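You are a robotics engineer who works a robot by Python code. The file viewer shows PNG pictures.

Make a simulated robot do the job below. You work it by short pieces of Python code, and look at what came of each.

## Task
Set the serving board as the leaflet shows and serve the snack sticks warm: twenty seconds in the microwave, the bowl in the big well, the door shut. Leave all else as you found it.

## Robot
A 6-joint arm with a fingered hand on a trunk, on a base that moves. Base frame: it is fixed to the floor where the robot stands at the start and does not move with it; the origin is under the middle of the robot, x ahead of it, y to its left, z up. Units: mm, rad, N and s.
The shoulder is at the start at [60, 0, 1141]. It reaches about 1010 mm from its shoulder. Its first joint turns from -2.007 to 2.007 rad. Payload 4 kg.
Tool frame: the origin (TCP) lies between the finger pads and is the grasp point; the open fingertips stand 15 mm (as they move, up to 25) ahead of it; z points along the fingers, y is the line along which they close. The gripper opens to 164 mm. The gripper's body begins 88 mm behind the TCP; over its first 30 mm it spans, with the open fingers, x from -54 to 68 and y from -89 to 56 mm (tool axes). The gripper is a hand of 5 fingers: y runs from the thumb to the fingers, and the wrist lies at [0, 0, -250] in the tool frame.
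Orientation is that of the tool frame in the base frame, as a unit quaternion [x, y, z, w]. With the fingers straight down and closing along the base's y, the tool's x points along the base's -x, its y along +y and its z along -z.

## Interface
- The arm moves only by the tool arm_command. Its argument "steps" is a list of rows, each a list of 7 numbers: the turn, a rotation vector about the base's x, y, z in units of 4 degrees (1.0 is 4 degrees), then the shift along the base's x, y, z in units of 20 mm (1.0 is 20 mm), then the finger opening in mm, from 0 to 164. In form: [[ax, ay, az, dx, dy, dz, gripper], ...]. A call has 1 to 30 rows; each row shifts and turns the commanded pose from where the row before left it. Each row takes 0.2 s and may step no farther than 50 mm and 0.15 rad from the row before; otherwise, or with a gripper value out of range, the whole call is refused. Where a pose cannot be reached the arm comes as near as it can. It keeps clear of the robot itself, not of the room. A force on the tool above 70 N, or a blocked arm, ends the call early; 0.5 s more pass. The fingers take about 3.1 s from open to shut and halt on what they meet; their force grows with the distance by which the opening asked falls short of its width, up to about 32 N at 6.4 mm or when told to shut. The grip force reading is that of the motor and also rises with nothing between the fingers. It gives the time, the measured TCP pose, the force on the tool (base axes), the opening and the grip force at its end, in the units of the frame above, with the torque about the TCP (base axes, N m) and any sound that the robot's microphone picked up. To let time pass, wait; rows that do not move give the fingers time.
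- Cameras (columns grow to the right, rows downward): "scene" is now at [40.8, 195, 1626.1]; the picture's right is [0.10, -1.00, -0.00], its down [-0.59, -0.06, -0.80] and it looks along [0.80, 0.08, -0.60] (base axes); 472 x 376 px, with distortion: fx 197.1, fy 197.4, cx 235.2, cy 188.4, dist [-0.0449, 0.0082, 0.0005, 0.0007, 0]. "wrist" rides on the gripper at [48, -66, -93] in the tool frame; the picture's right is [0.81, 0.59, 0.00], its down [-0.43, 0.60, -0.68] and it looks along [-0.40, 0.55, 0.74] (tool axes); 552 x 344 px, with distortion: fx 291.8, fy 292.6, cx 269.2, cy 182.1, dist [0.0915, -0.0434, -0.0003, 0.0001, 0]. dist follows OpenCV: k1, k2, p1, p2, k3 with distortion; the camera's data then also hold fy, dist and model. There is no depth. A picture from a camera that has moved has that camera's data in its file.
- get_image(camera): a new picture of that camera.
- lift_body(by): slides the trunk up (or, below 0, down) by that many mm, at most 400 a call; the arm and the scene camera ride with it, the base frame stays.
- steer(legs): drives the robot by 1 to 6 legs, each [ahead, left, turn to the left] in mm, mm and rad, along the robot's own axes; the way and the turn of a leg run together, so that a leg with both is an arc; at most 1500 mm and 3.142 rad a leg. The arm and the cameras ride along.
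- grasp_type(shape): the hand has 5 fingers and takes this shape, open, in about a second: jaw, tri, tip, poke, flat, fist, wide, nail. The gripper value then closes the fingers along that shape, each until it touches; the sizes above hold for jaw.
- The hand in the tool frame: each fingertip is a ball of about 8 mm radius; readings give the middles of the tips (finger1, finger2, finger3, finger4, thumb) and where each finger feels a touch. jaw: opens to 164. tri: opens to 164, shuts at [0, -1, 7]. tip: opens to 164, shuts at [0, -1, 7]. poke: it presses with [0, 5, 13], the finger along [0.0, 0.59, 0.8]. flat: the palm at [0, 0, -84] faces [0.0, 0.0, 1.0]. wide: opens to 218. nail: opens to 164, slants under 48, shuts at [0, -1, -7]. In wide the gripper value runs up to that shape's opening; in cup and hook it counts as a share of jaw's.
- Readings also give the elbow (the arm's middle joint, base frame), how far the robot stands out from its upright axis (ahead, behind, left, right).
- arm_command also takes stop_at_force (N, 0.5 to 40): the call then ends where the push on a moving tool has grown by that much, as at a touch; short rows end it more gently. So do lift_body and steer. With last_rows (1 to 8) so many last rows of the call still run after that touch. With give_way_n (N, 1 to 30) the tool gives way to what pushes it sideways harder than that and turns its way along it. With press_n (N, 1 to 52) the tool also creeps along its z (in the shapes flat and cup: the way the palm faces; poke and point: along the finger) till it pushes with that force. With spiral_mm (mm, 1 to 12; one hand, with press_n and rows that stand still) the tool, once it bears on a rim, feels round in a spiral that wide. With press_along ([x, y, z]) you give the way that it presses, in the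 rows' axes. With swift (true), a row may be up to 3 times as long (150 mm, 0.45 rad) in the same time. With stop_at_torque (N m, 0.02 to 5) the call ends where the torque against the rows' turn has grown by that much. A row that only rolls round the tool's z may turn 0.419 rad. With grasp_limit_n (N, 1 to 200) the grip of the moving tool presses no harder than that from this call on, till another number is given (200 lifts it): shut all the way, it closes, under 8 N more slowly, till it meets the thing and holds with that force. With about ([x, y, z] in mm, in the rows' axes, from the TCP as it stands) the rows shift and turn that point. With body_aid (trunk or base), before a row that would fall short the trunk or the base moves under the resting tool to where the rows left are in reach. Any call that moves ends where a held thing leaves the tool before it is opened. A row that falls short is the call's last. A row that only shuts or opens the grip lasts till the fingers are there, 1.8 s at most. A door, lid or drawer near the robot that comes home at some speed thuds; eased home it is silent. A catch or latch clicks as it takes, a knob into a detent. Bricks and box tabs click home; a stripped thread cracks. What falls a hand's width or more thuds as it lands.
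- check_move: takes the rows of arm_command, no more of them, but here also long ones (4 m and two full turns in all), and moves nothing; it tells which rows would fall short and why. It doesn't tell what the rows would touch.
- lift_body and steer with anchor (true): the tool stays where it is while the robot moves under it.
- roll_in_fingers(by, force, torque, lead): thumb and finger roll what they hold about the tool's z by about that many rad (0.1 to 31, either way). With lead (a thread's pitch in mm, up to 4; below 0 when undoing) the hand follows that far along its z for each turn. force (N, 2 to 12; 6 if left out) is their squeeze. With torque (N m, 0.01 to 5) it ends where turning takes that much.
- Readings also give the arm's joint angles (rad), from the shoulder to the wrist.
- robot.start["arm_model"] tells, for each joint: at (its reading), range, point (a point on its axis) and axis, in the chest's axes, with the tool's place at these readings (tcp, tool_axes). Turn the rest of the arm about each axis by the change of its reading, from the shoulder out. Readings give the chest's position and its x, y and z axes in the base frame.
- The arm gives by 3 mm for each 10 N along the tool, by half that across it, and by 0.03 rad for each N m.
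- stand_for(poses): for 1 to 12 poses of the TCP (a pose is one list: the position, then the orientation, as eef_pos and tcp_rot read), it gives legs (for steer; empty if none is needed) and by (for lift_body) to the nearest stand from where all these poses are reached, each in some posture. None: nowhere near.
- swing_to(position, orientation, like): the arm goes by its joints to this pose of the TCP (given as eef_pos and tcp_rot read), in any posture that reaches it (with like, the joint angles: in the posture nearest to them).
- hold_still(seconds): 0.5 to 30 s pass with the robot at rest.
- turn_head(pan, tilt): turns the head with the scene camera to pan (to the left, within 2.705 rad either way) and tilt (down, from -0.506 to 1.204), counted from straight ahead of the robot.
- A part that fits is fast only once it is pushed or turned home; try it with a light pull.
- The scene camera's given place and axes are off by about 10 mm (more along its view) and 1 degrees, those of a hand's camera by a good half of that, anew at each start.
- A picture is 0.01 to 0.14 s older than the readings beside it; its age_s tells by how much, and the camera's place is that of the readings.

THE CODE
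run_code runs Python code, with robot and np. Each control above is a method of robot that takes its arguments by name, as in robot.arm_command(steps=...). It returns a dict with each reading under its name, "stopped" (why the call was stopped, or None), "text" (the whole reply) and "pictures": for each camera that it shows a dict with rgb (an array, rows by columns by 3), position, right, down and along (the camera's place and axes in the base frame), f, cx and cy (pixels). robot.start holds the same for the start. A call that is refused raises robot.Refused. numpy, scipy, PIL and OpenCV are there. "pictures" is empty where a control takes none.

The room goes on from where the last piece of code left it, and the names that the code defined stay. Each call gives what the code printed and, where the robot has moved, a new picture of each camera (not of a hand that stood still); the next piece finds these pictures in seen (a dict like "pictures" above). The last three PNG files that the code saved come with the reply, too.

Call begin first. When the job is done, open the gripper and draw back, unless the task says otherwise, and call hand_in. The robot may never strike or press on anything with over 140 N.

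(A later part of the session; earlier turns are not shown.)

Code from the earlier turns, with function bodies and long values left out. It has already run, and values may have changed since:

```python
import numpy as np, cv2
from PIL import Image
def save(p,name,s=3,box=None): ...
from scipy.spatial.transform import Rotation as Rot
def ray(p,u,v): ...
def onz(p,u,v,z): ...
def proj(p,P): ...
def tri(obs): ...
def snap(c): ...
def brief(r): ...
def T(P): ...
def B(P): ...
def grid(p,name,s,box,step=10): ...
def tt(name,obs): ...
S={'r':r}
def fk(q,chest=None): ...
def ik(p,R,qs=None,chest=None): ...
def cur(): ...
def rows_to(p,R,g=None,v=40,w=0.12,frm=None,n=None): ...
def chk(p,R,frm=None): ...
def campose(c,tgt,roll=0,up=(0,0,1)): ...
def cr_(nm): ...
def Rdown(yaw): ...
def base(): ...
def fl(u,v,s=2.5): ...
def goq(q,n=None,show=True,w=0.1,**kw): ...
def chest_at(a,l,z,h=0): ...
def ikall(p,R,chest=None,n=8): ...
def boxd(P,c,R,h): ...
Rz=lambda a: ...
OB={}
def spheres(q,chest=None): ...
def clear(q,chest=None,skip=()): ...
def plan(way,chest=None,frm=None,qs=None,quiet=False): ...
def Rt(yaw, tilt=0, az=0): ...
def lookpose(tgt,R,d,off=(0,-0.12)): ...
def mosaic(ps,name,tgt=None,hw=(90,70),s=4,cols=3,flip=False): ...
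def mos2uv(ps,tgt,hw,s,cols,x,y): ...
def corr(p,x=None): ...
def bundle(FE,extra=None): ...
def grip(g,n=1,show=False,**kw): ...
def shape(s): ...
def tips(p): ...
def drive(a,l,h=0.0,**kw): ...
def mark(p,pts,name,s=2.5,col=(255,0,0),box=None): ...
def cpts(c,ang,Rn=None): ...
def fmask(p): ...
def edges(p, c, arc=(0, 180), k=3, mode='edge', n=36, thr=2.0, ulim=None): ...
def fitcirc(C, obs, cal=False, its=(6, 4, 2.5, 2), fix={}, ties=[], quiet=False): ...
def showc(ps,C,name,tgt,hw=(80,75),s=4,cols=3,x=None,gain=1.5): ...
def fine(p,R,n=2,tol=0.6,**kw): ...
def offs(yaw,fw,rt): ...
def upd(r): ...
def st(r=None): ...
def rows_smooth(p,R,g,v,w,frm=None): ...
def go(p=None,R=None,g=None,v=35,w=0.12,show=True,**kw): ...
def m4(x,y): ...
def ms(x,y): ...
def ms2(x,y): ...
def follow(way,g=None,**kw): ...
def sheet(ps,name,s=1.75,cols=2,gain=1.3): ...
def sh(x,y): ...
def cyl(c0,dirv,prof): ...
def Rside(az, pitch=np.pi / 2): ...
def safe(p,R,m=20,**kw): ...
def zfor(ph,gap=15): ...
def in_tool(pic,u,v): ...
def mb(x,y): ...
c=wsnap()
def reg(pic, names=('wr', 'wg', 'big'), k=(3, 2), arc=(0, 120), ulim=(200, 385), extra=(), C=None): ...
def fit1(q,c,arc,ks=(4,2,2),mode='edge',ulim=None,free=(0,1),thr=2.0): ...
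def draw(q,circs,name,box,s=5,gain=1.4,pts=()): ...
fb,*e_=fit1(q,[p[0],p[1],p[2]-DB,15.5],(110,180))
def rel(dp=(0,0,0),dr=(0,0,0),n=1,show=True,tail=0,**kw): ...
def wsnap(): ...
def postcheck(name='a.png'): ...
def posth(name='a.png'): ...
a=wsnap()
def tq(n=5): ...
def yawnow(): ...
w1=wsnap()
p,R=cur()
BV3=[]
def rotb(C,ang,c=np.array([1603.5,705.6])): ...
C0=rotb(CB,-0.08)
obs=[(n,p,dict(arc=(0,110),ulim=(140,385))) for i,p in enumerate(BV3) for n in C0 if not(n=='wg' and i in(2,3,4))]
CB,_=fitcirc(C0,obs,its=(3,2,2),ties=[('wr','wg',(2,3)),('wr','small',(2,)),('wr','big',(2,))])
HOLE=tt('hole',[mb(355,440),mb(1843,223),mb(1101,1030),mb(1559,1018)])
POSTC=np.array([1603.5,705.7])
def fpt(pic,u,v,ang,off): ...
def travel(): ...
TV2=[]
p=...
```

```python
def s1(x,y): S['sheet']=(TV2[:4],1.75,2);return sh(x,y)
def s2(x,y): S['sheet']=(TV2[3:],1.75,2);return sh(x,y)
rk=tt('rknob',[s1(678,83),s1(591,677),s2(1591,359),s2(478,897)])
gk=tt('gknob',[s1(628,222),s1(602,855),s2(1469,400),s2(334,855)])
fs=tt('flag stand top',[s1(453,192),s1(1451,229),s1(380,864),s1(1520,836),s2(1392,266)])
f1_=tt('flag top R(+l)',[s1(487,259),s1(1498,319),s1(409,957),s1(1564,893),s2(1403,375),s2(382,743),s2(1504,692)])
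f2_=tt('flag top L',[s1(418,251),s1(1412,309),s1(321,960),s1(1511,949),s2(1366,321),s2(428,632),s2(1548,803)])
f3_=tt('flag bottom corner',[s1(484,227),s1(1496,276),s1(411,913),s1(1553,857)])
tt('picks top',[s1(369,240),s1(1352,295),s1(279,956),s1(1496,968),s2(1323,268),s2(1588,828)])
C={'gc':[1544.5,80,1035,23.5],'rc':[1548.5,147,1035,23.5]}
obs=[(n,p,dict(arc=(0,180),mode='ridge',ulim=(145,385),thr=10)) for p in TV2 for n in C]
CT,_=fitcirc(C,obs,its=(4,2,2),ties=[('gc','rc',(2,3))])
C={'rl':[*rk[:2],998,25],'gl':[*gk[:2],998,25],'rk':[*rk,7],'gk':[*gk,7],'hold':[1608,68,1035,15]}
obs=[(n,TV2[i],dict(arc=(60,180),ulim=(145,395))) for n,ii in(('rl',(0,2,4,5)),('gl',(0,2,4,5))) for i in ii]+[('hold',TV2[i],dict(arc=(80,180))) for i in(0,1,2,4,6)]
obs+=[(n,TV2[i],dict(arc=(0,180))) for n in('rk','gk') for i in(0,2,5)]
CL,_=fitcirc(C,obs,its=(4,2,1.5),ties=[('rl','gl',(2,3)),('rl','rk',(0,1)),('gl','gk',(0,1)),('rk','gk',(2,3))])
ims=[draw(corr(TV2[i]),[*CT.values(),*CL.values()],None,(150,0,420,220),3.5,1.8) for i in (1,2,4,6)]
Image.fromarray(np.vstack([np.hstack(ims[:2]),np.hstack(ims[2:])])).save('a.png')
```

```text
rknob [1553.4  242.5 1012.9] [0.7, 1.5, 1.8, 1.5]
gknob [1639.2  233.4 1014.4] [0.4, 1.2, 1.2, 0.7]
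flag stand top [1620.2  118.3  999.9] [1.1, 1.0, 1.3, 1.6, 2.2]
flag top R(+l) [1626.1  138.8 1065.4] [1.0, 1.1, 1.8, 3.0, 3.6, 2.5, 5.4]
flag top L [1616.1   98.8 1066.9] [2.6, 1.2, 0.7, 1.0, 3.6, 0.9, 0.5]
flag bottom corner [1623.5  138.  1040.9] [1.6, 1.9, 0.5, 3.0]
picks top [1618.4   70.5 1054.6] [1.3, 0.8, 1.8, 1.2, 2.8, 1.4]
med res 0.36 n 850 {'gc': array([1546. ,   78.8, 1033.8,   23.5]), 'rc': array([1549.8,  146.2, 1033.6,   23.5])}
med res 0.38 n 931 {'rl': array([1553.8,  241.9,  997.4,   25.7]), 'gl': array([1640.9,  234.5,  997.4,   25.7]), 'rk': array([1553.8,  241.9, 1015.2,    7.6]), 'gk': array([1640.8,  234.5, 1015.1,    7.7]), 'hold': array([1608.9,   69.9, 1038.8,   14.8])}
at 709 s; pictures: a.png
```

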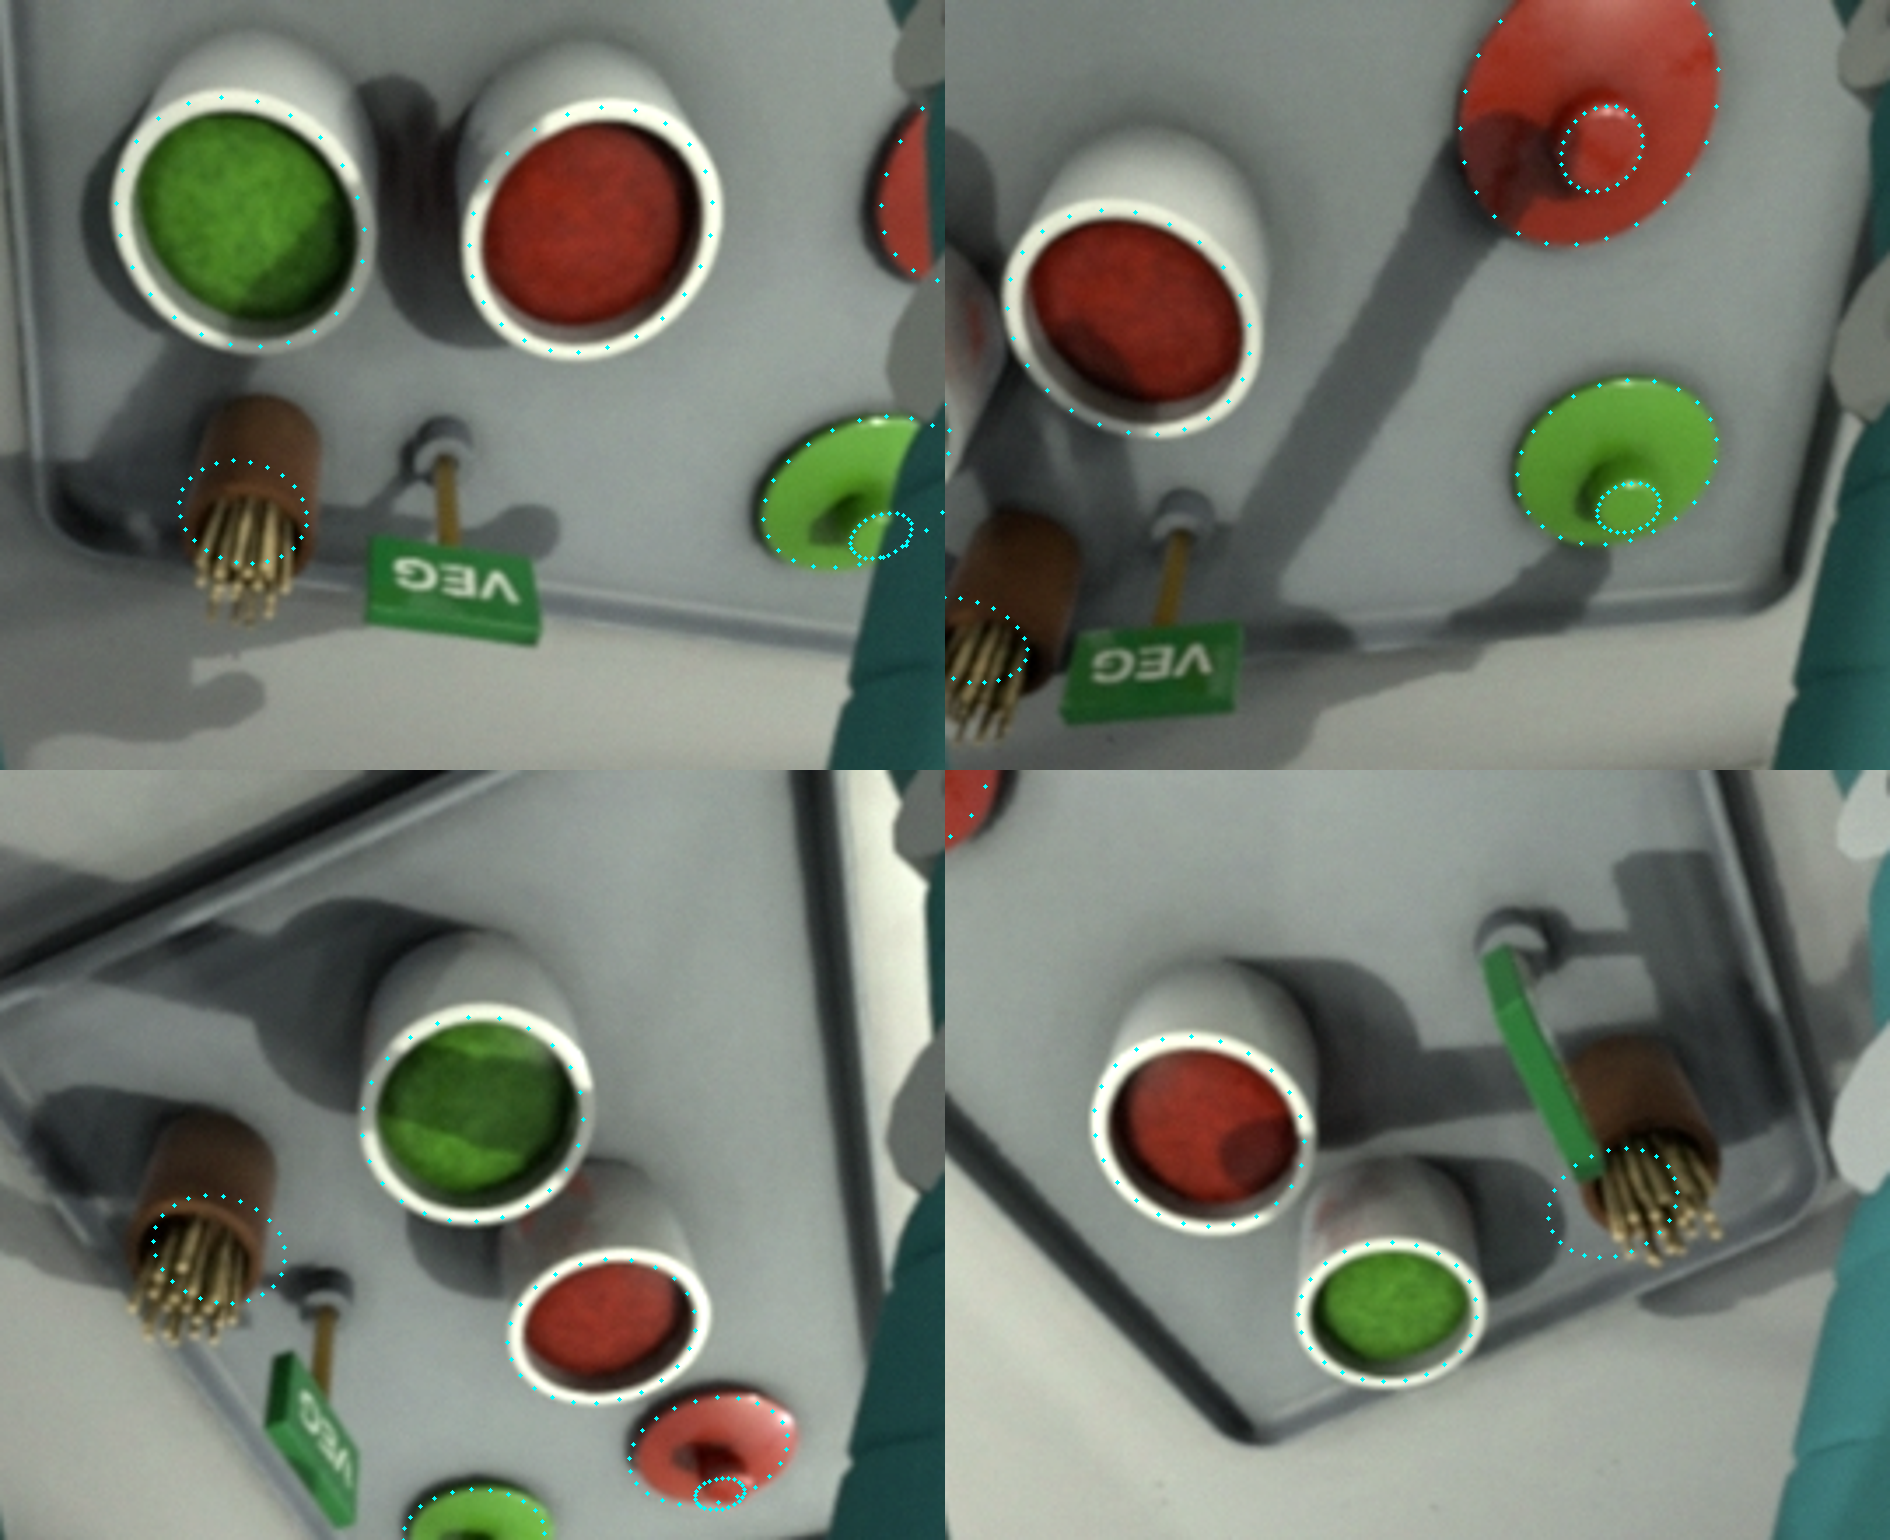

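```python
CH,_=fitcirc({'hold':[1618,70,1036,15.5]},[('hold',TV2[i],dict(arc=(70,125))) for i in(0,1,2,4,6)]+[('hold',TV2[i],dict(arc=(125,180))) for i in(1,4)],its=(3,2,1.5))
ims=[draw(corr(TV2[i]),[*CH.values(),[*CH['hold'][:2],992,15.5]],None,tuple(np.r_[proj(corr(TV2[i]),B([1618,70,1025]))[0]-45,proj(corr(TV2[i]),B([1618,70,1025]))[0]+45].astype(int)),5,2.2) for i in (1,2,4,6)]
Image.fromarray(np.hstack(ims)).save('a.png')
FA=np.radians([-18,54,126,198,270])
def handpts(shape_,g,squeeze=False):
    pts=[]
    def seg(a,b,r0,r1,n,nm):
        for t in np.linspace(0,1,n): pts.append((*(a+(b-a)*t),r0+(r1-r0)*t,nm))
    for i,an in enumerate(FA):
        e=np.array([np.cos(an),np.sin(an),0]);Z=np.array([0,0,1.])
        if shape_!='jaw' and i in(0,3):
            ch=[(45,-88),(76,-45),(88,-12),(94,5)] if squeeze else [(45,-88),(83,-50),(106,-24),(119,-11)]
        else:
            rt=g/2+8;ch=[(45,-88),(np.interp(g,[0,27,52,164],[44,54,63,80]),-38),(rt+np.interp(g,[0,52,164],[12,10,0]),-9),(rt,7)]
        P=[e*r+Z*z for r,z in ch]
        seg(P[0],P[1],11,10.5,7,i);seg(P[1],P[2],10.5,9,5,i);seg(P[2],P[3],9,8,4,i)
        seg(e*41+Z*-95,e*38+Z*-125,15,16,3,5)
        seg(np.array([np.cos(an+0.63),np.sin(an+0.63),0])*27+Z*-102,np.array([np.cos(an+0.63),np.sin(an+0.63),0])*27+Z*-125,17,17,2,5)
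    seg(np.array([0,0,-104.]),np.array([0,0,-125.]),20,30,2,5)
    seg(np.array([48,-66,-97.]),np.array([56,-77,-112.]),20,20,2,6)
    return np.array(pts)
def cyld(P,c):
    # c: a,l,z0,z1,r
    dr=np.hypot(P[:,0]-c[0],P[:,1]-c[1])-c[4];dz=np.abs(P[:,2]-(c[2]+c[3])/2)-(c[3]-c[2])/2
    return np.hypot(np.maximum(dr,0),np.maximum(dz,0))+np.minimum(np.maximum(dr,dz),0)
IT={'gc':[[1546,79,992,1034,25]],'rc':[[1549.8,146.2,992,1034,25]],'rl':[[1553.8,241.9,992,1001,26],[1553.8,241.9,992,1016,8]],'gl':[[1640.9,234.5,992,1001,26],[1640.9,234.5,992,1016,8]],
 'hold':[[1618,70,992,1058,16]],'flag':[[1621+4.5*t,118.6+18*t,1040,1067,4] for t in np.linspace(-1,1,7)]+[[1620.5,118.5,992,1040,3]],
 'post':[[1603.5,705.7,1014,1032,16],[1603.5,705.7,1014,1115,5.5],[1603.5,705.7,1113,1136,15.6]],
 'board':[[1603.5+0.2*t,705.7-0.98*t,990,1014,78] for t in np.linspace(-85,85,9)],'tray':[[1560,150,900,992,400]]}
def hclear(p,R,H,skip=(),lift=(0,)):
    o={}
    for dz in lift:
        P=np.array(p)+H[:,:3]@R.T+np.array(dz)*(1 if np.ndim(dz) else np.array([0,0,1]))
        for k,cs in IT.items():
            if k in skip:continue
            d_=np.min([cyld(P,c) for c in cs],0)-H[:,3];i=d_.argmin()
            if k not in o or d_[i]<o[k][0]:o[k]=(round(float(d_[i]),1),int(H[i,4]))
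    return o
def mn(o): k=min(o,key=lambda k:o[k][0]);return (k,)+o[k]
def tcp_for(c,R): return np.array(c,float)-R[:,2]*6.5
H=handpts('jaw',62)
for tilt in (0.17,0.22,0.28):
  for az in (0,0.4,0.8):
    res=[]
    for yaw in np.arange(-0.6,0.7,0.1):
        R=Rt(yaw,tilt,az);p=tcp_for([1657,662.6,1033],R)
        res.append((mn(hclear(p,R,H,lift=(0,20,40,70),skip=('board',)))[1],round(yaw,1)))
    m,yaw=max(res);R=Rt(yaw,tilt,az);p=tcp_for([1657,662.6,1033],R)
    o=[]
    for zc in(1458,1380):
        ch=chest_at(816,680,zc);q,e=ik(p,R,[0,1.3,0,0.7,0,1,0],ch);o.append((round(e),round(q[3],2),round(q[5],2),clear(q,ch)['leaf']))
    print(tilt,az,yaw,m,o)
```

```text
med res 0.6 n 172 {'hold': array([1618.8,   70.3, 1037. ,   14.6])}
0.17 0 -0.0 -6.4 [(0, np.float64(0.35), np.float64(1.01), (56, 'fore')), (0, np.float64(0.62), np.float64(0.99), (60, 'fore'))]
0.17 0.4 0.1 -6.1 [(2, np.float64(0.21), np.float64(1.09), (41, 'fore')), (0, np.float64(0.56), np.float64(1.03), (55, 'fore'))]
0.17 0.8 0.1 -3.4 [(10, np.float64(0.21), np.float64(1.12), (41, 'fore')), (0, np.float64(0.33), np.float64(1.19), (32, 'fore'))]
0.22 0 -0.4 -6.9 [(0, np.float64(0.59), np.float64(0.84), (69, 'fore')), (0, np.float64(0.75), np.float64(0.87), (64, 'fore'))]
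0.22 0.4 -0.0 -6.6 [(0, np.float64(0.51), np.float64(0.91), (62, 'fore')), (0, np.float64(0.7), np.float64(0.92), (60, 'fore'))]
0.22 0.8 -0.0 -5.4 [(4, np.float64(0.21), np.float64(1.1), (39, 'fore')), (0, np.float64(0.52), np.float64(1.07), (49, 'fore'))]
0.28 0 -0.2 -9.5 [(0, np.float64(0.74), np.float64(0.7), (73, 'fore')), (0, np.float64(0.88), np.float64(0.74), (67, 'fore'))]
0.28 0.4 -0.1 -7.2 [(0, np.float64(0.67), np.float64(0.77), (69, 'fore')), (0, np.float64(0.82), np.float64(0.8), (62, 'fore'))]
0.28 0.8 -0.0 -3.2 [(0, np.float64(0.4), np.float64(0.98), (53, 'fore')), (0, np.float64(0.64), np.float64(0.97), (55, 'fore'))]
at 709 s; pictures: a.png
```

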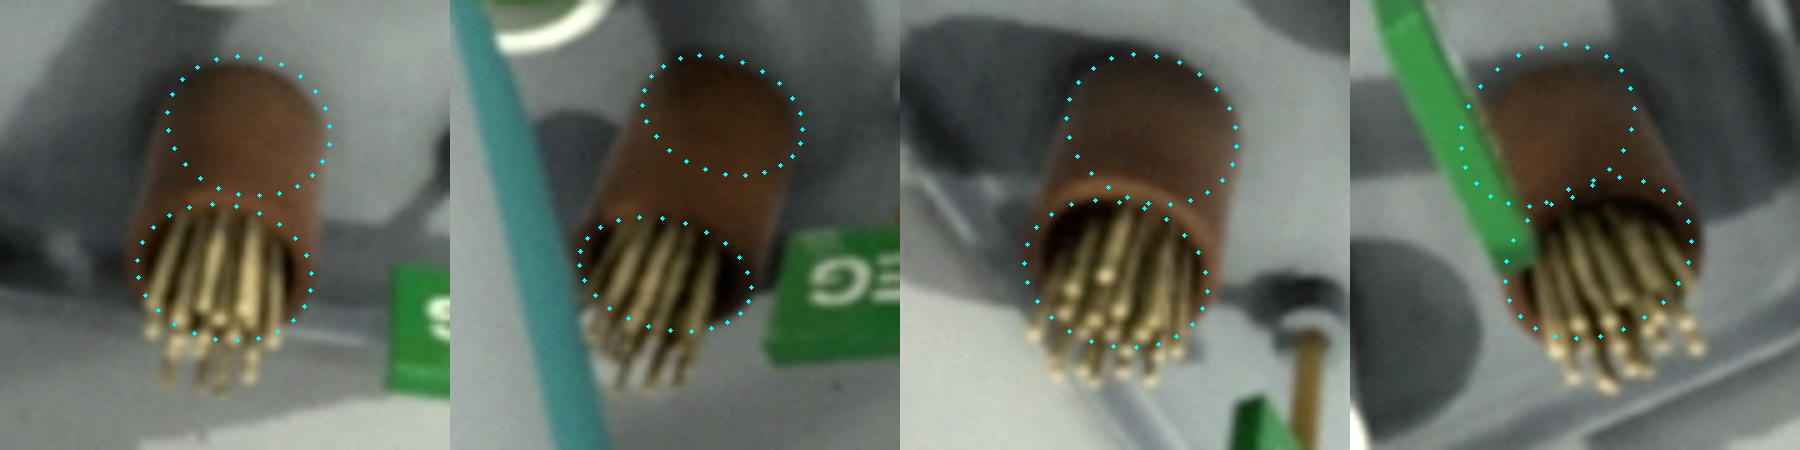

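```python
H=handpts('jaw',60)
def search(c,H,tilts,azs,skip,stand,lift=(0,20,40,70),top=1,zcs=(1458,1380),yaws=np.arange(-3.1,3.15,0.1)):
  for tilt in tilts:
    for az in (azs if tilt else (0,)):
        res=[]
        for yaw in yaws:
            R=Rt(yaw,tilt,az);p=tcp_for(c,R);m=mn(hclear(p,R,H,lift=lift,skip=skip))
            res.append((m[1],round(float(yaw),2),m[0],m[2]))
        res.sort(reverse=True);best=[res[0]]
        for x in res[1:]:
            if len(best)<top and all(abs(x[1]-b[1])>0.6 for b in best):best.append(x)
        R=Rt(best[0][1],tilt,az);p=tcp_for(c,R);o=[]
        for zc in zcs:
            ch=chest_at(*stand,zc);q,e=ik(p,R,[0,1.3,0,0.7,0,1,-best[0][1]],ch);o.append((round(e),round(float(q[3]),2),round(float(q[5]),2),clear(q,ch)['leaf'][0]))
        print(tilt,az,best,o)
search([1657,662.6,1036],H,(0,0.2,0.3,0.38),(0.4,0.8,1.1),('board',),(816,680),top=2)
print('red');search([1573.5,644.1,1036],H,(0,0.12,0.2),(0.8,1.5),('board',),(816,680),top=2)
```

```text
0 0 [(10.5, 2.5, 'post', 5), (10.5, 1.2, 'post', 5)] [(30, 0.21, 1.2, 51), (20, 0.21, 1.32, 28)]
0.2 0.4 [(2.8, 1.0, 'post', 5), (2.8, -1.5, 'post', 5)] [(0, 0.44, 0.96, 61), (0, 0.65, 0.96, 61)]
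0.2 0.8 [(8.8, 2.3, 'post', 5), (8.5, -1.5, 'post', 3)] [(6, 0.21, 1.11, 42), (0, 0.47, 1.11, 47)]
0.2 1.1 [(12.3, -2.7, 'post', 2), (12.0, 1.1, 'post', 1)] [(16, 0.21, 1.15, 43), (5, 0.21, 1.27, 20)]
0.3 0.4 [(-0.1, 0.9, 'post', 5), (-0.1, -2.9, 'post', 2)] [(0, 0.72, 0.73, 71), (0, 0.86, 0.77, 65)]
0.3 0.8 [(8.3, 1.0, 'post', 5), (7.7, -1.5, 'post', 4)] [(0, 0.47, 0.94, 59), (0, 0.68, 0.95, 58)]
0.3 1.1 [(12.4, 2.3, 'post', 2), (11.2, -1.5, 'post', 3)] [(10, 0.21, 1.13, 38), (0, 0.34, 1.19, 31)]
0.38 0.4 [(-2.4, -1.7, 'post', 3), (-2.7, 2.1, 'post', 5)] [(0, 0.86, 0.59, 66), (0, 0.98, 0.64, 59)]
0.38 0.8 [(7.1, 2.2, 'post', 1), (7.0, -2.8, 'post', 3)] [(0, 0.63, 0.83, 64), (0, 0.79, 0.86, 59)]
0.38 1.1 [(11.9, -1.5, 'post', 3), (11.4, 1.0, 'post', 0)] [(6, 0.21, 1.12, 33), (0, 0.48, 1.11, 41)]
red
0 0 [(10.3, 2.4, 'post', 5), (10.3, 1.1, 'post', 5)] [(0, 0.87, 0.93, 81), (0, 0.98, 0.99, 73)]
0.12 0.8 [(17.1, 1.1, 'post', 2), (15.6, -2.7, 'post', 3)] [(0, 1.01, 0.79, 75), (0, 1.1, 0.85, 68)]
0.12 1.5 [(16.8, 2.4, 'post', 3), (16.1, -0.1, 'post', 1)] [(0, 0.87, 0.94, 80), (0, 0.98, 1.0, 72)]
0.2 0.8 [(18.4, 1.1, 'post', 2), (17.6, -2.7, 'post', 3)] [(0, 1.09, 0.71, 69), (0, 1.18, 0.78, 63)]
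0.2 1.5 [(18.3, 2.4, 'post', 2), (18.1, -0.1, 'post', 1)] [(0, 0.86, 0.96, 79), (0, 0.97, 1.01, 71)]
at 709 s; pictures: none, as the robot has not moved
```

```python
def picksearch(c,H,tilt,rel_yaws,skip,stand,zc,lift=(0,20,50),azs=np.arange(-1.6,1.65,0.1),n=3):
    for ry in rel_yaws:
        res=[]
        for az in azs:
            R=Rt(az+ry,tilt,az);p=tcp_for(c,R);m=mn(hclear(p,R,H,lift=lift,skip=skip));res.append((m[1],round(float(az),2),m[0],m[2]))
        res.sort(reverse=True);out=[]
        for x in res:
            if len(out)<n and all(abs(x[1]-b[1])>0.3 for b in out):
                R=Rt(x[1]+ry,tilt,x[1]);ch=chest_at(*stand,zc);q,e=ik(tcp_for(c,R),R,[0,1.3,0,0.7,0,1,np.clip(-x[1]-ry,-2.9,2.9)],ch);out.append(x+(round(e),))
        print(round(ry,2),out)
H=handpts('jaw',62)
picksearch([1546,79,1024],H,0.2,(0.22,1.48,-2.3),('gc',),(814,127),1380)
picksearch([1549.8,146.2,1024],H,0.0,(0,),('gc','rc'),(814,127),1380)
picksearch([1549.8,146.2,1024],H,0.12,(0.3,),('gc','rc'),(814,127),1380)
for yaw in (0.9,0.95,1.0,1.05,1.1):
    R=Rt(yaw,0.2,0.8);print(yaw,hclear(tcp_for([1657,662.6,1036],R),R,handpts('jaw',58),lift=(0,20,40,70))['post'],hclear(tcp_for([1657,662.6,1036],R),R,handpts('jaw',58))['board'])
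```

```text
0.22 [(5.9, 1.2, 'rc', 1, 0), (5.7, 0.0, 'hold', 2, 0), (-0.5, -1.3, 'hold', 1, 0)]
1.48 [(6.0, 1.2, 'rc', 2, 0), (5.6, 0.0, 'hold', 3, 0), (-0.6, -1.3, 'hold', 2, 0)]
-2.3 [(5.9, 0.0, 'rc', 3, 0), (5.6, 1.2, 'rc', 4, 0), (-0.2, -1.3, 'rc', 2, 119)]
0 [(15.3, 0.9, 'hold', 3, 0), (15.0, -1.6, 'hold', 1, 0), (14.2, -0.3, 'hold', 2, 0)]
0.3 [(19.0, -0.6, 'tray', 4, 0), (16.8, 0.6, 'flag', 2, 0), (8.0, -0.9, 'flag', 1, 0)]
0.9 (2.5, 0) (6.2, 4)
0.95 (5.2, 0) (6.2, 4)
1.0 (7.8, 0) (6.3, 4)
1.05 (8.6, 5) (6.4, 4)
1.1 (6.9, 5) (6.5, 4)
at 709 s; pictures: none, as the robot has not moved
```

```python
safe([1540,100,1260],Rt(0.24,0.2,0),show=False)
upd(robot.lift_body(by=-80));st();print(S['r']['chest position'])
def cupfit(q,c,r=23.5): return fit1(q,[*c,r],(0,180),ks=(4,2,2),mode='ridge',ulim=(205,340),thr=10)
R=Rt(0.24,0.2,0);cup=np.array([1546,79,1033.7])
safe(tcp_for(cup+[0,0,60],R),R,g=60,show=False);grip(60,3);grip(60,2)
fine(tcp_for(cup+[0,0,22],R),R,v=10);a=wsnap()
c,*e_=cupfit(corr(a),cup);print(c,e_,a['tp'])
draw(corr(a),[c,CT['rc'],CH['hold']],'a.png',(120,20,440,280),3.5,1.8);
```

```text
t=715.2 p=[1540.2  100.5 1182.5] z=[0.194, -0.001, -0.981] y=[0.953, 0.236, 0.189] F=[-1.2  0.7 -0.6] M=[0.03, -0.0, -0.01] gap=163.9 gf=0.1 q=[0.044, 0.7, 0.0, 1.463, 0.012, 0.782, -0.29]
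[819.8, -113.5, 1377.1]
plan err 0.0 [0.08, 0.85, 0.0, 1.44, 0.03, 0.66, -0.34] {'table': (79, 'f4'), 'parts': (16, 'f0')}
Traceback (most recent call last):
  File "code91", line 6, in <module>
    safe(tcp_for(cup+[0,0,60],R),R,g=60,show=False);grip(60,3);grip(60,2)
    ~~~~^^^^^^^^^^^^^^^^^^^^^^^^^^^^^^^^^^^^^^^^^^^
  File "code63", line 4, in safe
    if e>2 or c<m: plan([(p,R)]);raise RuntimeError('unsafe move %s'%np.array(p))
                                 ^^^^^^^^^^^^^^^^^^^^^^^^^^^^^^^^^^^^^^^^^^^^^^^^
RuntimeError: unsafe move [1544.7   79.  1100.1]
at 715 s; pictures: scene, wrist
```

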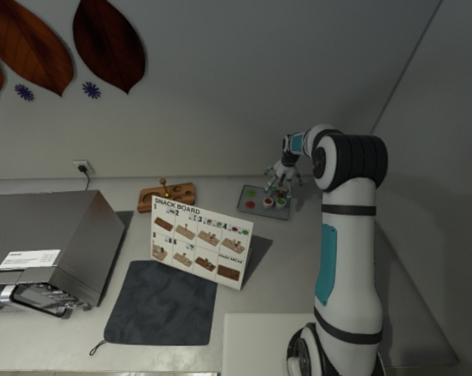

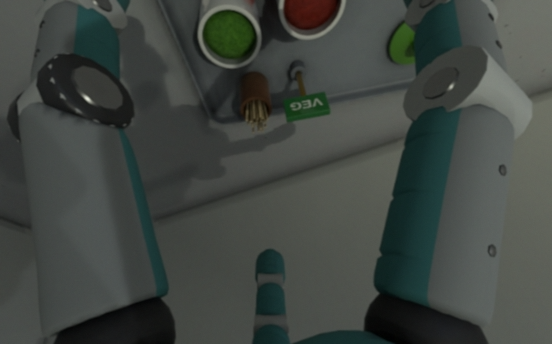

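```python
grip(60,3);grip(60,2)
safe(tcp_for(cup+[0,0,60],R),R,m=5,show=False)
print(hclear(tcp_for(cup+[0,0,-10],R),R,handpts('jaw',60),skip=('gc','board','post'),lift=(0,20,40)))
fine(tcp_for(cup+[0,0,22],R),R,v=10);a=wsnap()
c,*e_=cupfit(corr(a),cup);print(c,e_,a['tp'])
draw(corr(a),[c,CT['rc'],CH['hold']],'a.png',(120,20,440,280),3.5,1.8);
```

```text
{'rc': (7.3, 0), 'rl': (97.5, 0), 'gl': (110.3, 1), 'hold': (5.2, 2), 'flag': (30.5, 1), 'tray': (15.9, 4)}
t=722.9 p=[1544.9   79.2 1062.1] z=[0.199, -0.001, -0.98] y=[0.951, 0.241, 0.193] F=[-0.2  0.   0. ] M=[-0.03, -0.03, 0.02] gap=59.3 gf=0.1 q=[0.079, 0.911, 0.0, 1.431, 0.03, 0.597, -0.349]
[1544.4   79.7 1033.7   23.5] [0.13, 35] [1545.    79.1 1062. ]
at 723 s; pictures: scene, wrist, a.png
```

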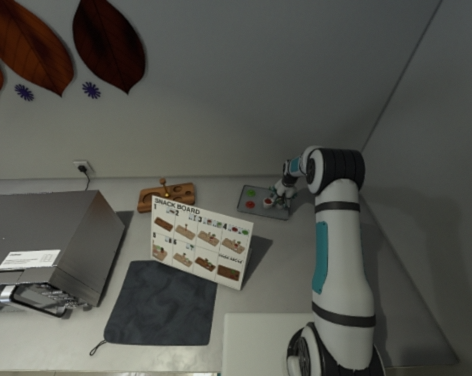

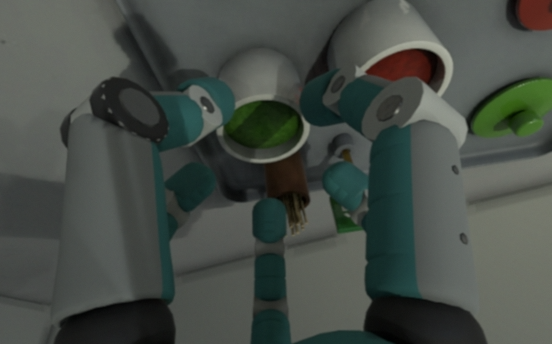

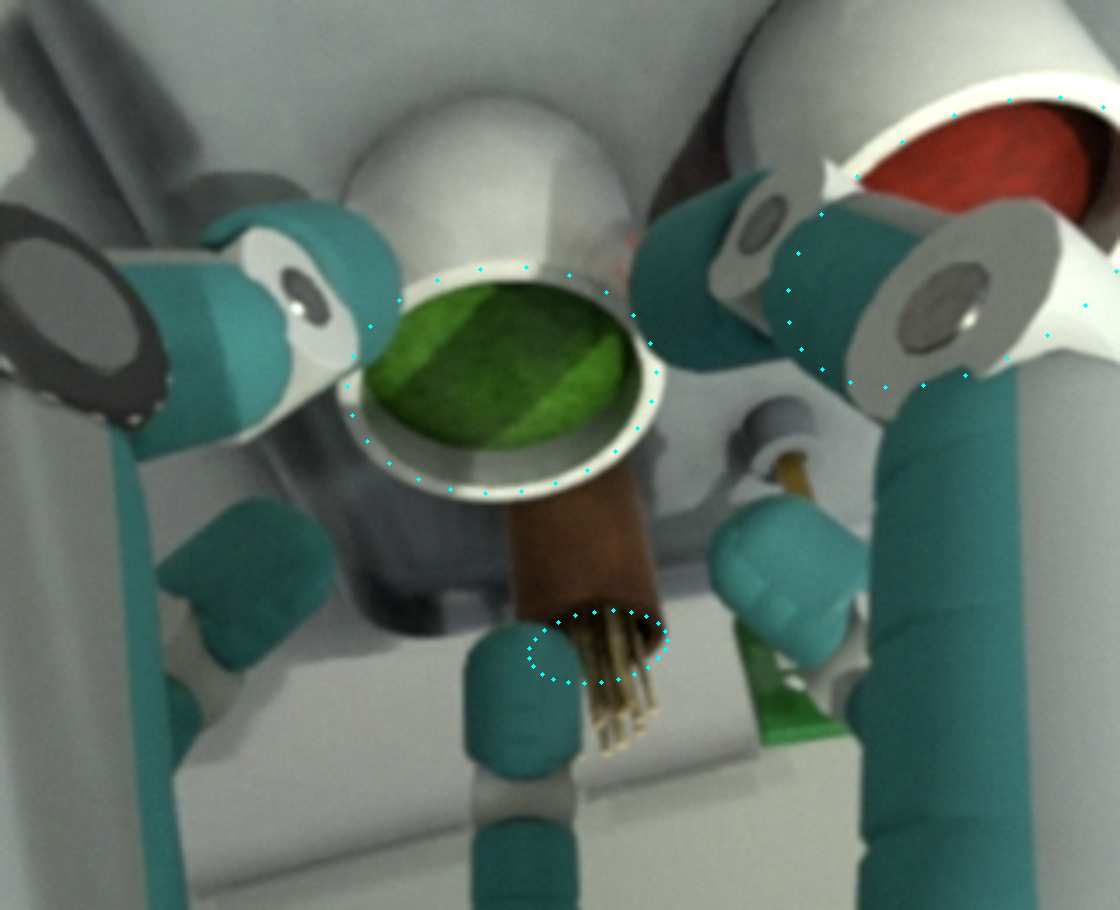

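```python
cup=np.array([1545.2,79.2,1033.7])
fine(tcp_for(cup+[0,0,-11.5],R),R,v=6,stop_at_force=3);a=wsnap()
grip(54,2)
r=grip(0,3,show=True,grasp_limit_n=4)
r=grip(0,3,show=True,grasp_limit_n=12);print(r['fingertips']);b=wsnap()
rel([0,0,15],n=5,tail=3);c_=wsnap()
for q in (a,b,c_):
    print(q['tp'],cupfit(corr(q),cup+[0,0,15*(q is c_)]))
sheet([a,b,c_],'a.png',1.2,3,1.8)
```

```text
t=725.8 p=[1544.7   80.5 1028.8] z=[0.199, -0.001, -0.98] y=[0.953, 0.234, 0.193] F=[-0.6 -0.3  0. ] M=[0.02, -0.0, 0.02] gap=59.3 gf=0.1 q=[0.075, 0.976, 0.0, 1.41, 0.026, 0.553, -0.337]
t=728.0 p=[1544.7   80.2 1028.7] z=[0.196, -0.002, -0.981] y=[0.953, 0.234, 0.19] F=[-0.4 -0.  -0.2] M=[-0.02, -0.01, 0.01] gap=47.8 gf=4.3 q=[0.077, 0.977, 0.0, 1.41, 0.026, 0.555, -0.337]
   >> mean force: [-0.17, -0.01, 0.15]
   >> touch: [[23.4, -8.6, 6.8], [14.8, 19.3, 4.2], [-14.9, 20.5, 5.0], [-24.4, -6.9, 4.8], [-0.3, -25.1, 6.9]]
t=728.8 p=[1544.8   80.1 1028.6] z=[0.199, -0.001, -0.98] y=[0.953, 0.234, 0.193] F=[-0.3 -0.2 -0.2] M=[-0.02, -0.04, -0.02] gap=47.4 gf=12.6 q=[0.077, 0.977, 0.0, 1.41, 0.026, 0.555, -0.337]
   >> mean force: [-0.19, -0.16, 0.25]
   >> touch: [[22.5, -7.6, 6.0], [15.0, 20.1, 4.9], [-15.2, 20.9, 4.7], [-24.0, -7.0, 6.0], [-0.8, -24.5, 6.9]]
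[[27.2, -8.8, 5.9], [17.4, 24.8, 5.9], [-17.0, 25.0, 6.2], [-29.3, -9.5, 6.0], [0.0, -30.0, 6.1]]
t=730.5 p=[1543.9   78.3 1045. ] z=[0.199, -0.001, -0.98] y=[0.953, 0.234, 0.193] F=[-0.5 -0.8 -1.5] M=[-0.01, 0.02, 0.01] gap=46.8 gf=12.0 q=[0.079, 0.946, 0.0, 1.422, 0.026, 0.572, -0.339]
   >> mean force: [0.0, -0.19, -1.05]
   >> touch: [[22.3, -8.2, 6.4], [14.7, 19.8, 4.9], [-14.9, 20.1, 4.9], [-24.0, -7.8, 6.0], [0.2, -24.5, 7.0]]
[1544.4   79.6 1028. ] (array([1543.2,   79.7, 1033.7,   23.5]), 0.2, 53)
[1544.6   79.3 1027.8] (array([1545.9,   80.2, 1033.7,   23.5]), 0.79, 51)
[1543.9   78.2 1044.5] (array([1545.8,   78.4, 1048.7,   23.5]), 0.38, 18)
at 731 s; pictures: scene, wrist, a.png
```

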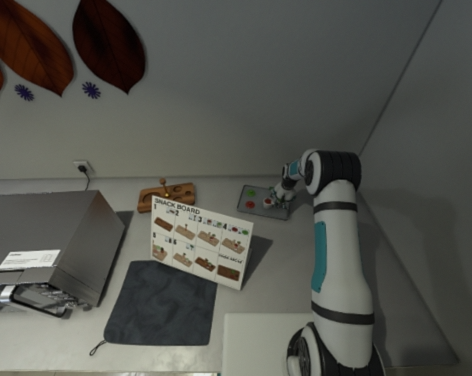

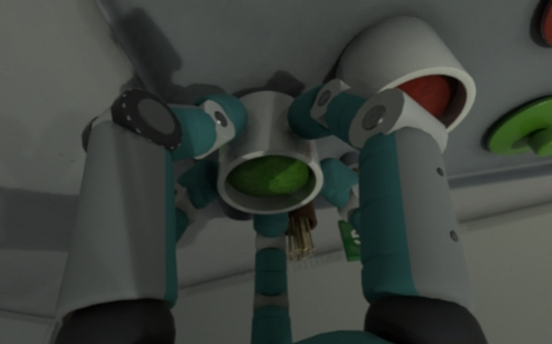

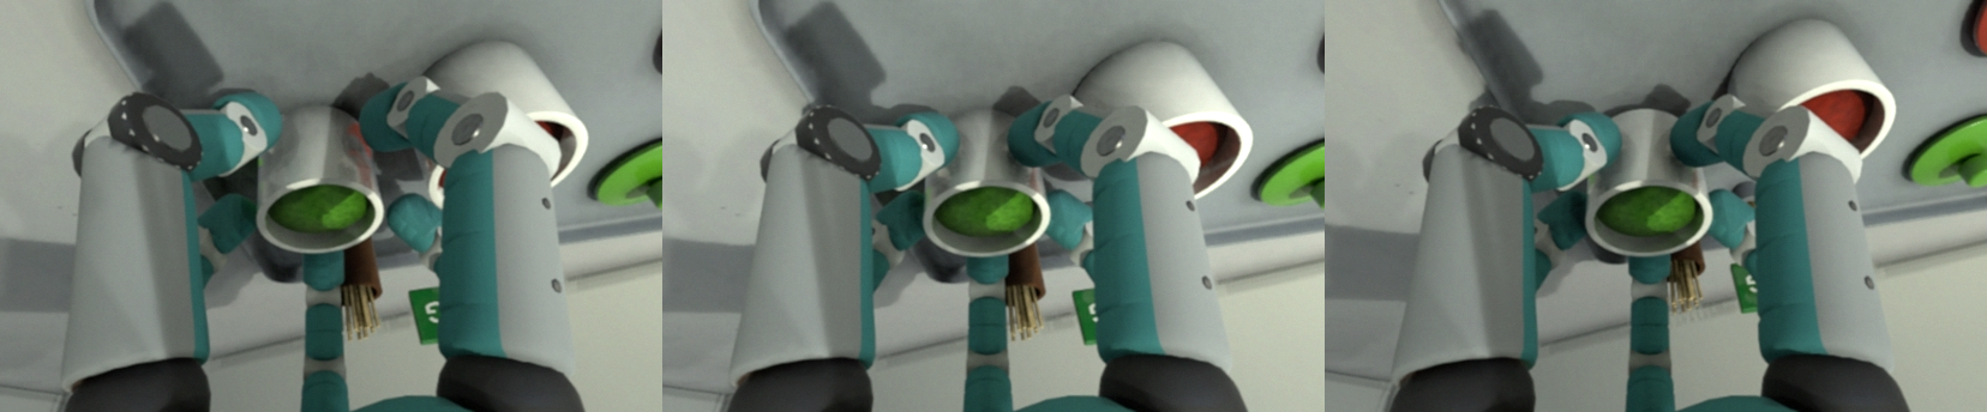

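```python
def drivecheck(l1,a1=None):
    (a0,l0),h0=base();q=S['r']['joint angles'];zc=S['r']['chest position'][2];w={}
    if a1 is None:a1=a0
    for t in np.linspace(0,1,25):
        for k,v in clear(q,chest_at(a0+3+(a1-a0)*t,l0+(l1-l0)*t,zc)).items():
            if k not in w or v[0]<w[k][0]:w[k]=v
    return w
def sdrive(a,l,m=20):
    w=drivecheck(l,a)
    if min(v[0] for v in w.values())<m: raise RuntimeError('unsafe drive %s'%w)
    r=drive(a,l)
    if r['stopped']: raise RuntimeError(r['stopped'])
rel([0,0,60],n=8,show=False)
safe([1545,20,1130],Rt(0.6,0.2,0.36),v=10,w=0.05,m=5)
print(drivecheck(680))
sdrive(802,630);sdrive(816,660);st();print(S['r']['stands out'])
```

```text
t=735.0 p=[1545.5   18.7 1128.7] z=[0.185, 0.073, -0.98] y=[0.803, 0.563, 0.194] F=[ 0.3 -0.   0.1] M=[-0.02, 0.02, -0.01] gap=46.7 gf=12.6 q=[0.201, 0.834, 0.0, 1.375, 0.159, 0.768, -0.916]
   >> touch: [[23.1, -8.1, 6.9], [15.0, 20.4, 4.8], [-15.0, 21.5, 4.7], [-23.5, -8.4, 5.8], [0.6, -25.2, 7.8]]
{'mw': (167, 'upper'), 'leaf': (52, 'cam'), 'wall': (192, 'f2'), 'rwall': (406, 'fore'), 'table': (125, 'f4'), 'parts': (38, 'f4'), 'post': (82, 'f1')}
base (array([798.9, 631.9]), 0.003) None 3.5
base (array([818.1, 654. ]), 0.001) None 1.4
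t=739.9 p=[1550.4  551.6 1129.7] z=[0.185, 0.073, -0.98] y=[0.801, 0.567, 0.194] F=[-0.7  0.6 -0.6] M=[0.0, 0.03, -0.02] gap=46.2 gf=12.2 q=[0.201, 0.834, 0.0, 1.377, 0.159, 0.768, -0.915]
   >> touch: [[23.3, -8.4, 6.6], [15.2, 20.0, 5.1], [-14.8, 21.5, 4.8], [-23.9, -7.8, 5.9], [-0.2, -24.6, 7.2]]
[796.0, 331.0, 308.0, 308.0]
at 740 s; pictures: scene, wrist
```

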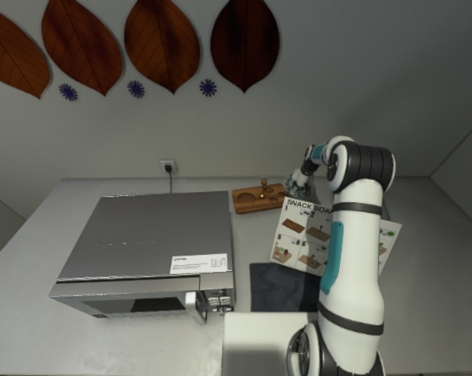

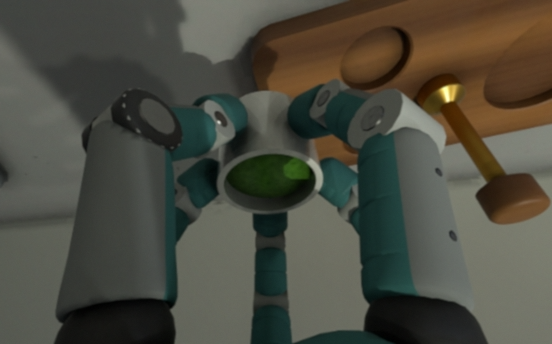

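```python
def pathclear(way,H,skip=(),frm=None):
    p0,R0=frm or cur();w={}
    for p,R in way:
        p=np.array(p,float);dr=Rot.from_matrix(R@R0.T).as_rotvec();n=max(1,int(max(np.linalg.norm(p-p0)/6,np.linalg.norm(dr)/0.05)))
        for t in np.arange(1,n+1)/n:
            for k,v in hclear(p0+(p-p0)*t,Rot.from_rotvec(dr*t).as_matrix()@R0,H,skip).items():
                if k not in w or v[0]<w[k][0]:w[k]=v
        p0,R0=p,R
    return {k:v for k,v in w.items() if v[0]<40}
IT.pop('gc');RG=Rt(1.04,0.2,0.8);WG=np.array([*CB['wg'][:2],0])
H=handpts('jaw',48)
tg=tcp_for(WG+[0,0,1050],RG)
for way in ([([1600,560,1165],RG),([*tg[:2],1165],RG),(tg,RG)],[([1620,560,1090],RG),([1680,630,1075],RG),([*tg[:2],1075],RG),(tg,RG)],[([1620,560,1090],RG),([1662,625,1075],RG),([*tg[:2],1075],RG),(tg,RG)]):
    print(pathclear(way,H));plan(way)
```

```text
{'post': (10.5, 0), 'board': (21.3, 4)}
plan err 0.0 [0.04, 1.36, 0.0, 0.59, 0.17, 1.07, -1.15] {'mw': (144, 'upper'), 'leaf': (68, 'fore'), 'wall': (83, 'f2'), 'table': (48, 'f4'), 'post': (1, 'palm')}
{'post': (11.2, 1), 'board': (21.3, 4)}
plan err 7.8 [0.04, 1.36, 0.0, 0.59, 0.17, 1.07, -1.15] {'mw': (135, 'upper'), 'leaf': (42, 'elbow'), 'wall': (66, 'f2'), 'table': (48, 'f4'), 'post': (1, 'palm')}
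{'post': (11.2, 1), 'board': (21.3, 4)}
plan err 0.0 [0.04, 1.36, 0.0, 0.59, 0.17, 1.07, -1.15] {'mw': (144, 'upper'), 'leaf': (68, 'fore'), 'wall': (77, 'f2'), 'table': (48, 'f4'), 'post': (1, 'palm')}
at 740 s; pictures: none, as the robot has not moved
```

```python
def gos(p,R,**kw):
    r=go(p,R,show=False,**kw)
    if r['stopped']: st();raise RuntimeError(r['stopped'])
gos([1620,560,1090],RG,v=10,w=0.05)
gos([1660,622,1078],RG,v=8)
gos([*tg[:2],1078],RG,v=5,stop_at_force=4)
fine(tcp_for(WG+[0,0,1052],RG),RG,v=5,stop_at_force=4)
a=wsnap();q=corr(a);print(a['tp'])
c,*e_=cupfit(q,[*WG[:2],a['tp'][2]+5.5]);print(c,e_)
draw(q,[c,[*c[:2],c[2]-42,24],*CB.values(),[*HOLE,3],[*POSTC,1027.7,15.5],[*POSTC,1132.9,15.5]],'a.png',(0,0,552,344),3,1.4);
```

```text
t=750.6 p=[1656.4  661.2 1058.2] z=[0.137, 0.146, -0.98] y=[0.493, 0.848, 0.196] F=[-0.2 -0.1 -0.4] M=[0.02, -0.01, 0.01] gap=45.9 gf=11.2 q=[0.045, 1.339, 0.0, 0.618, 0.175, 1.058, -1.159]
   >> touch: [[23.0, -8.6, 6.0], [15.3, 19.8, 5.0], [-14.7, 21.7, 4.5], [-24.1, -8.2, 6.3], [0.2, -24.8, 7.2]]
[1656.9  660.9 1057.9]
[1656.4  662.  1063.4   23.5] [0.48, 32]
at 751 s; pictures: scene, wrist, a.png
```

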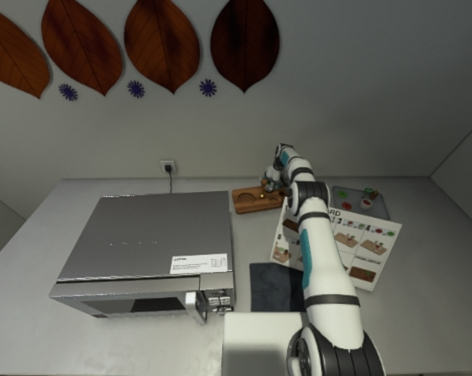

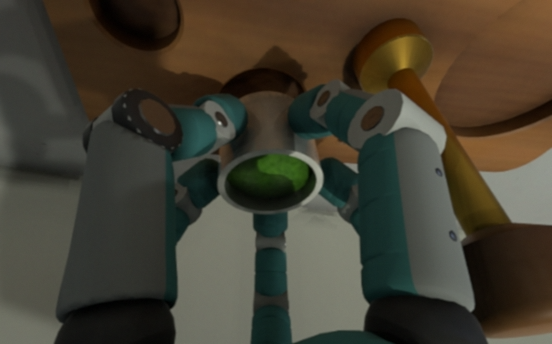

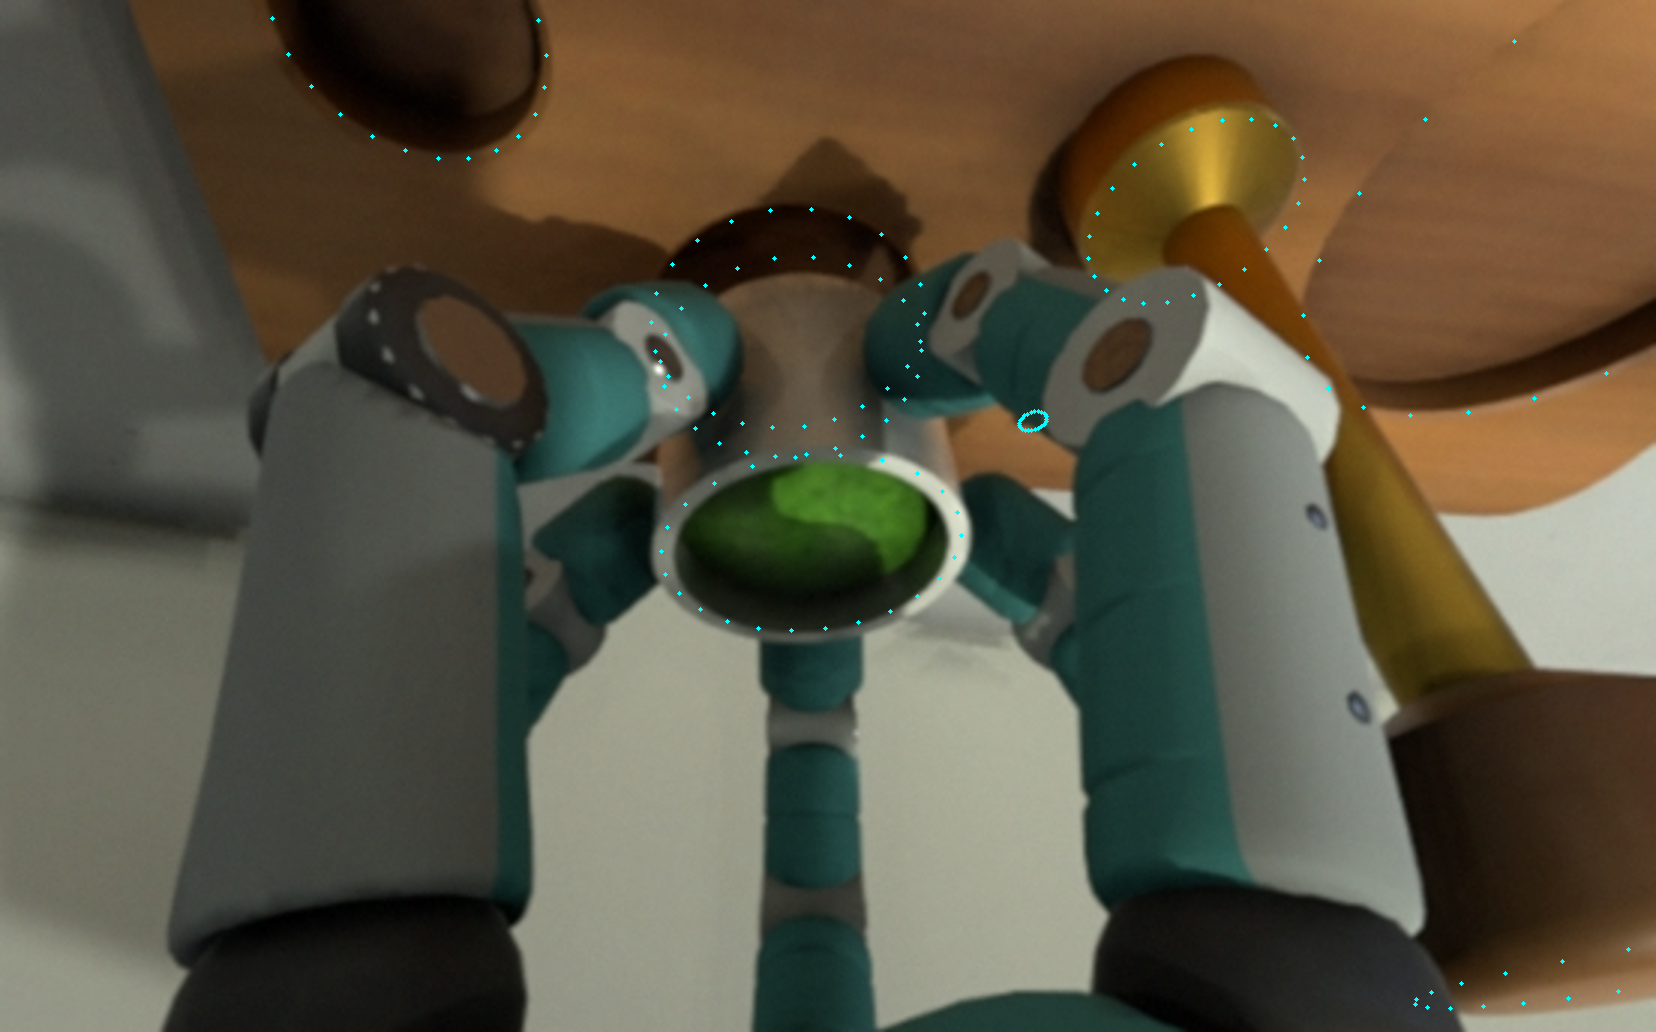

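```python
r=rel([0,0,-26],n=17,stop_at_force=3)
upd(robot.hold_still(seconds=0.7));st()
a=wsnap();q=corr(a);print(a['tp'])
draw(q,[*CB.values()],'a.png',(100,0,450,260),3,1.4);
```

```text
!! 753.2 stopped in row 11: the force on the tool changed by as much as was asked; the commanded pose now lies on the row's line, as far along as the tool got
t=753.2 p=[1656.5  662.1 1045.8] z=[0.137, 0.146, -0.98] y=[0.493, 0.848, 0.196] F=[-0.5  0.  -0.7] M=[-0.03, 0.01, -0.01] gap=45.9 gf=12.0 q=[0.045, 1.363, 0.0, 0.602, 0.176, 1.047, -1.161]
   >> touch: [[22.5, -8.1, 5.7], [14.8, 20.1, 5.5], [-15.4, 20.5, 4.9], [-24.7, -7.7, 6.0], [0.5, -25.4, 6.8]]
t=753.9 p=[1656.4  662.1 1045.8] z=[0.137, 0.146, -0.98] y=[0.493, 0.848, 0.196] F=[-0.1 -0.  -0.7] M=[0.01, -0.02, 0.01] gap=45.9 gf=11.9 q=[0.045, 1.363, 0.0, 0.602, 0.176, 1.047, -1.161]
   >> mean force: [0.03, -0.41, -0.71]
   >> touch: [[23.5, -8.2, 5.7], [15.0, 19.9, 4.8], [-14.9, 21.1, 5.3], [-23.4, -6.9, 6.1], [0.4, -24.7, 6.7]]
[1656.5  662.3 1045.8]
at 754 s; pictures: scene, wrist, a.png
```

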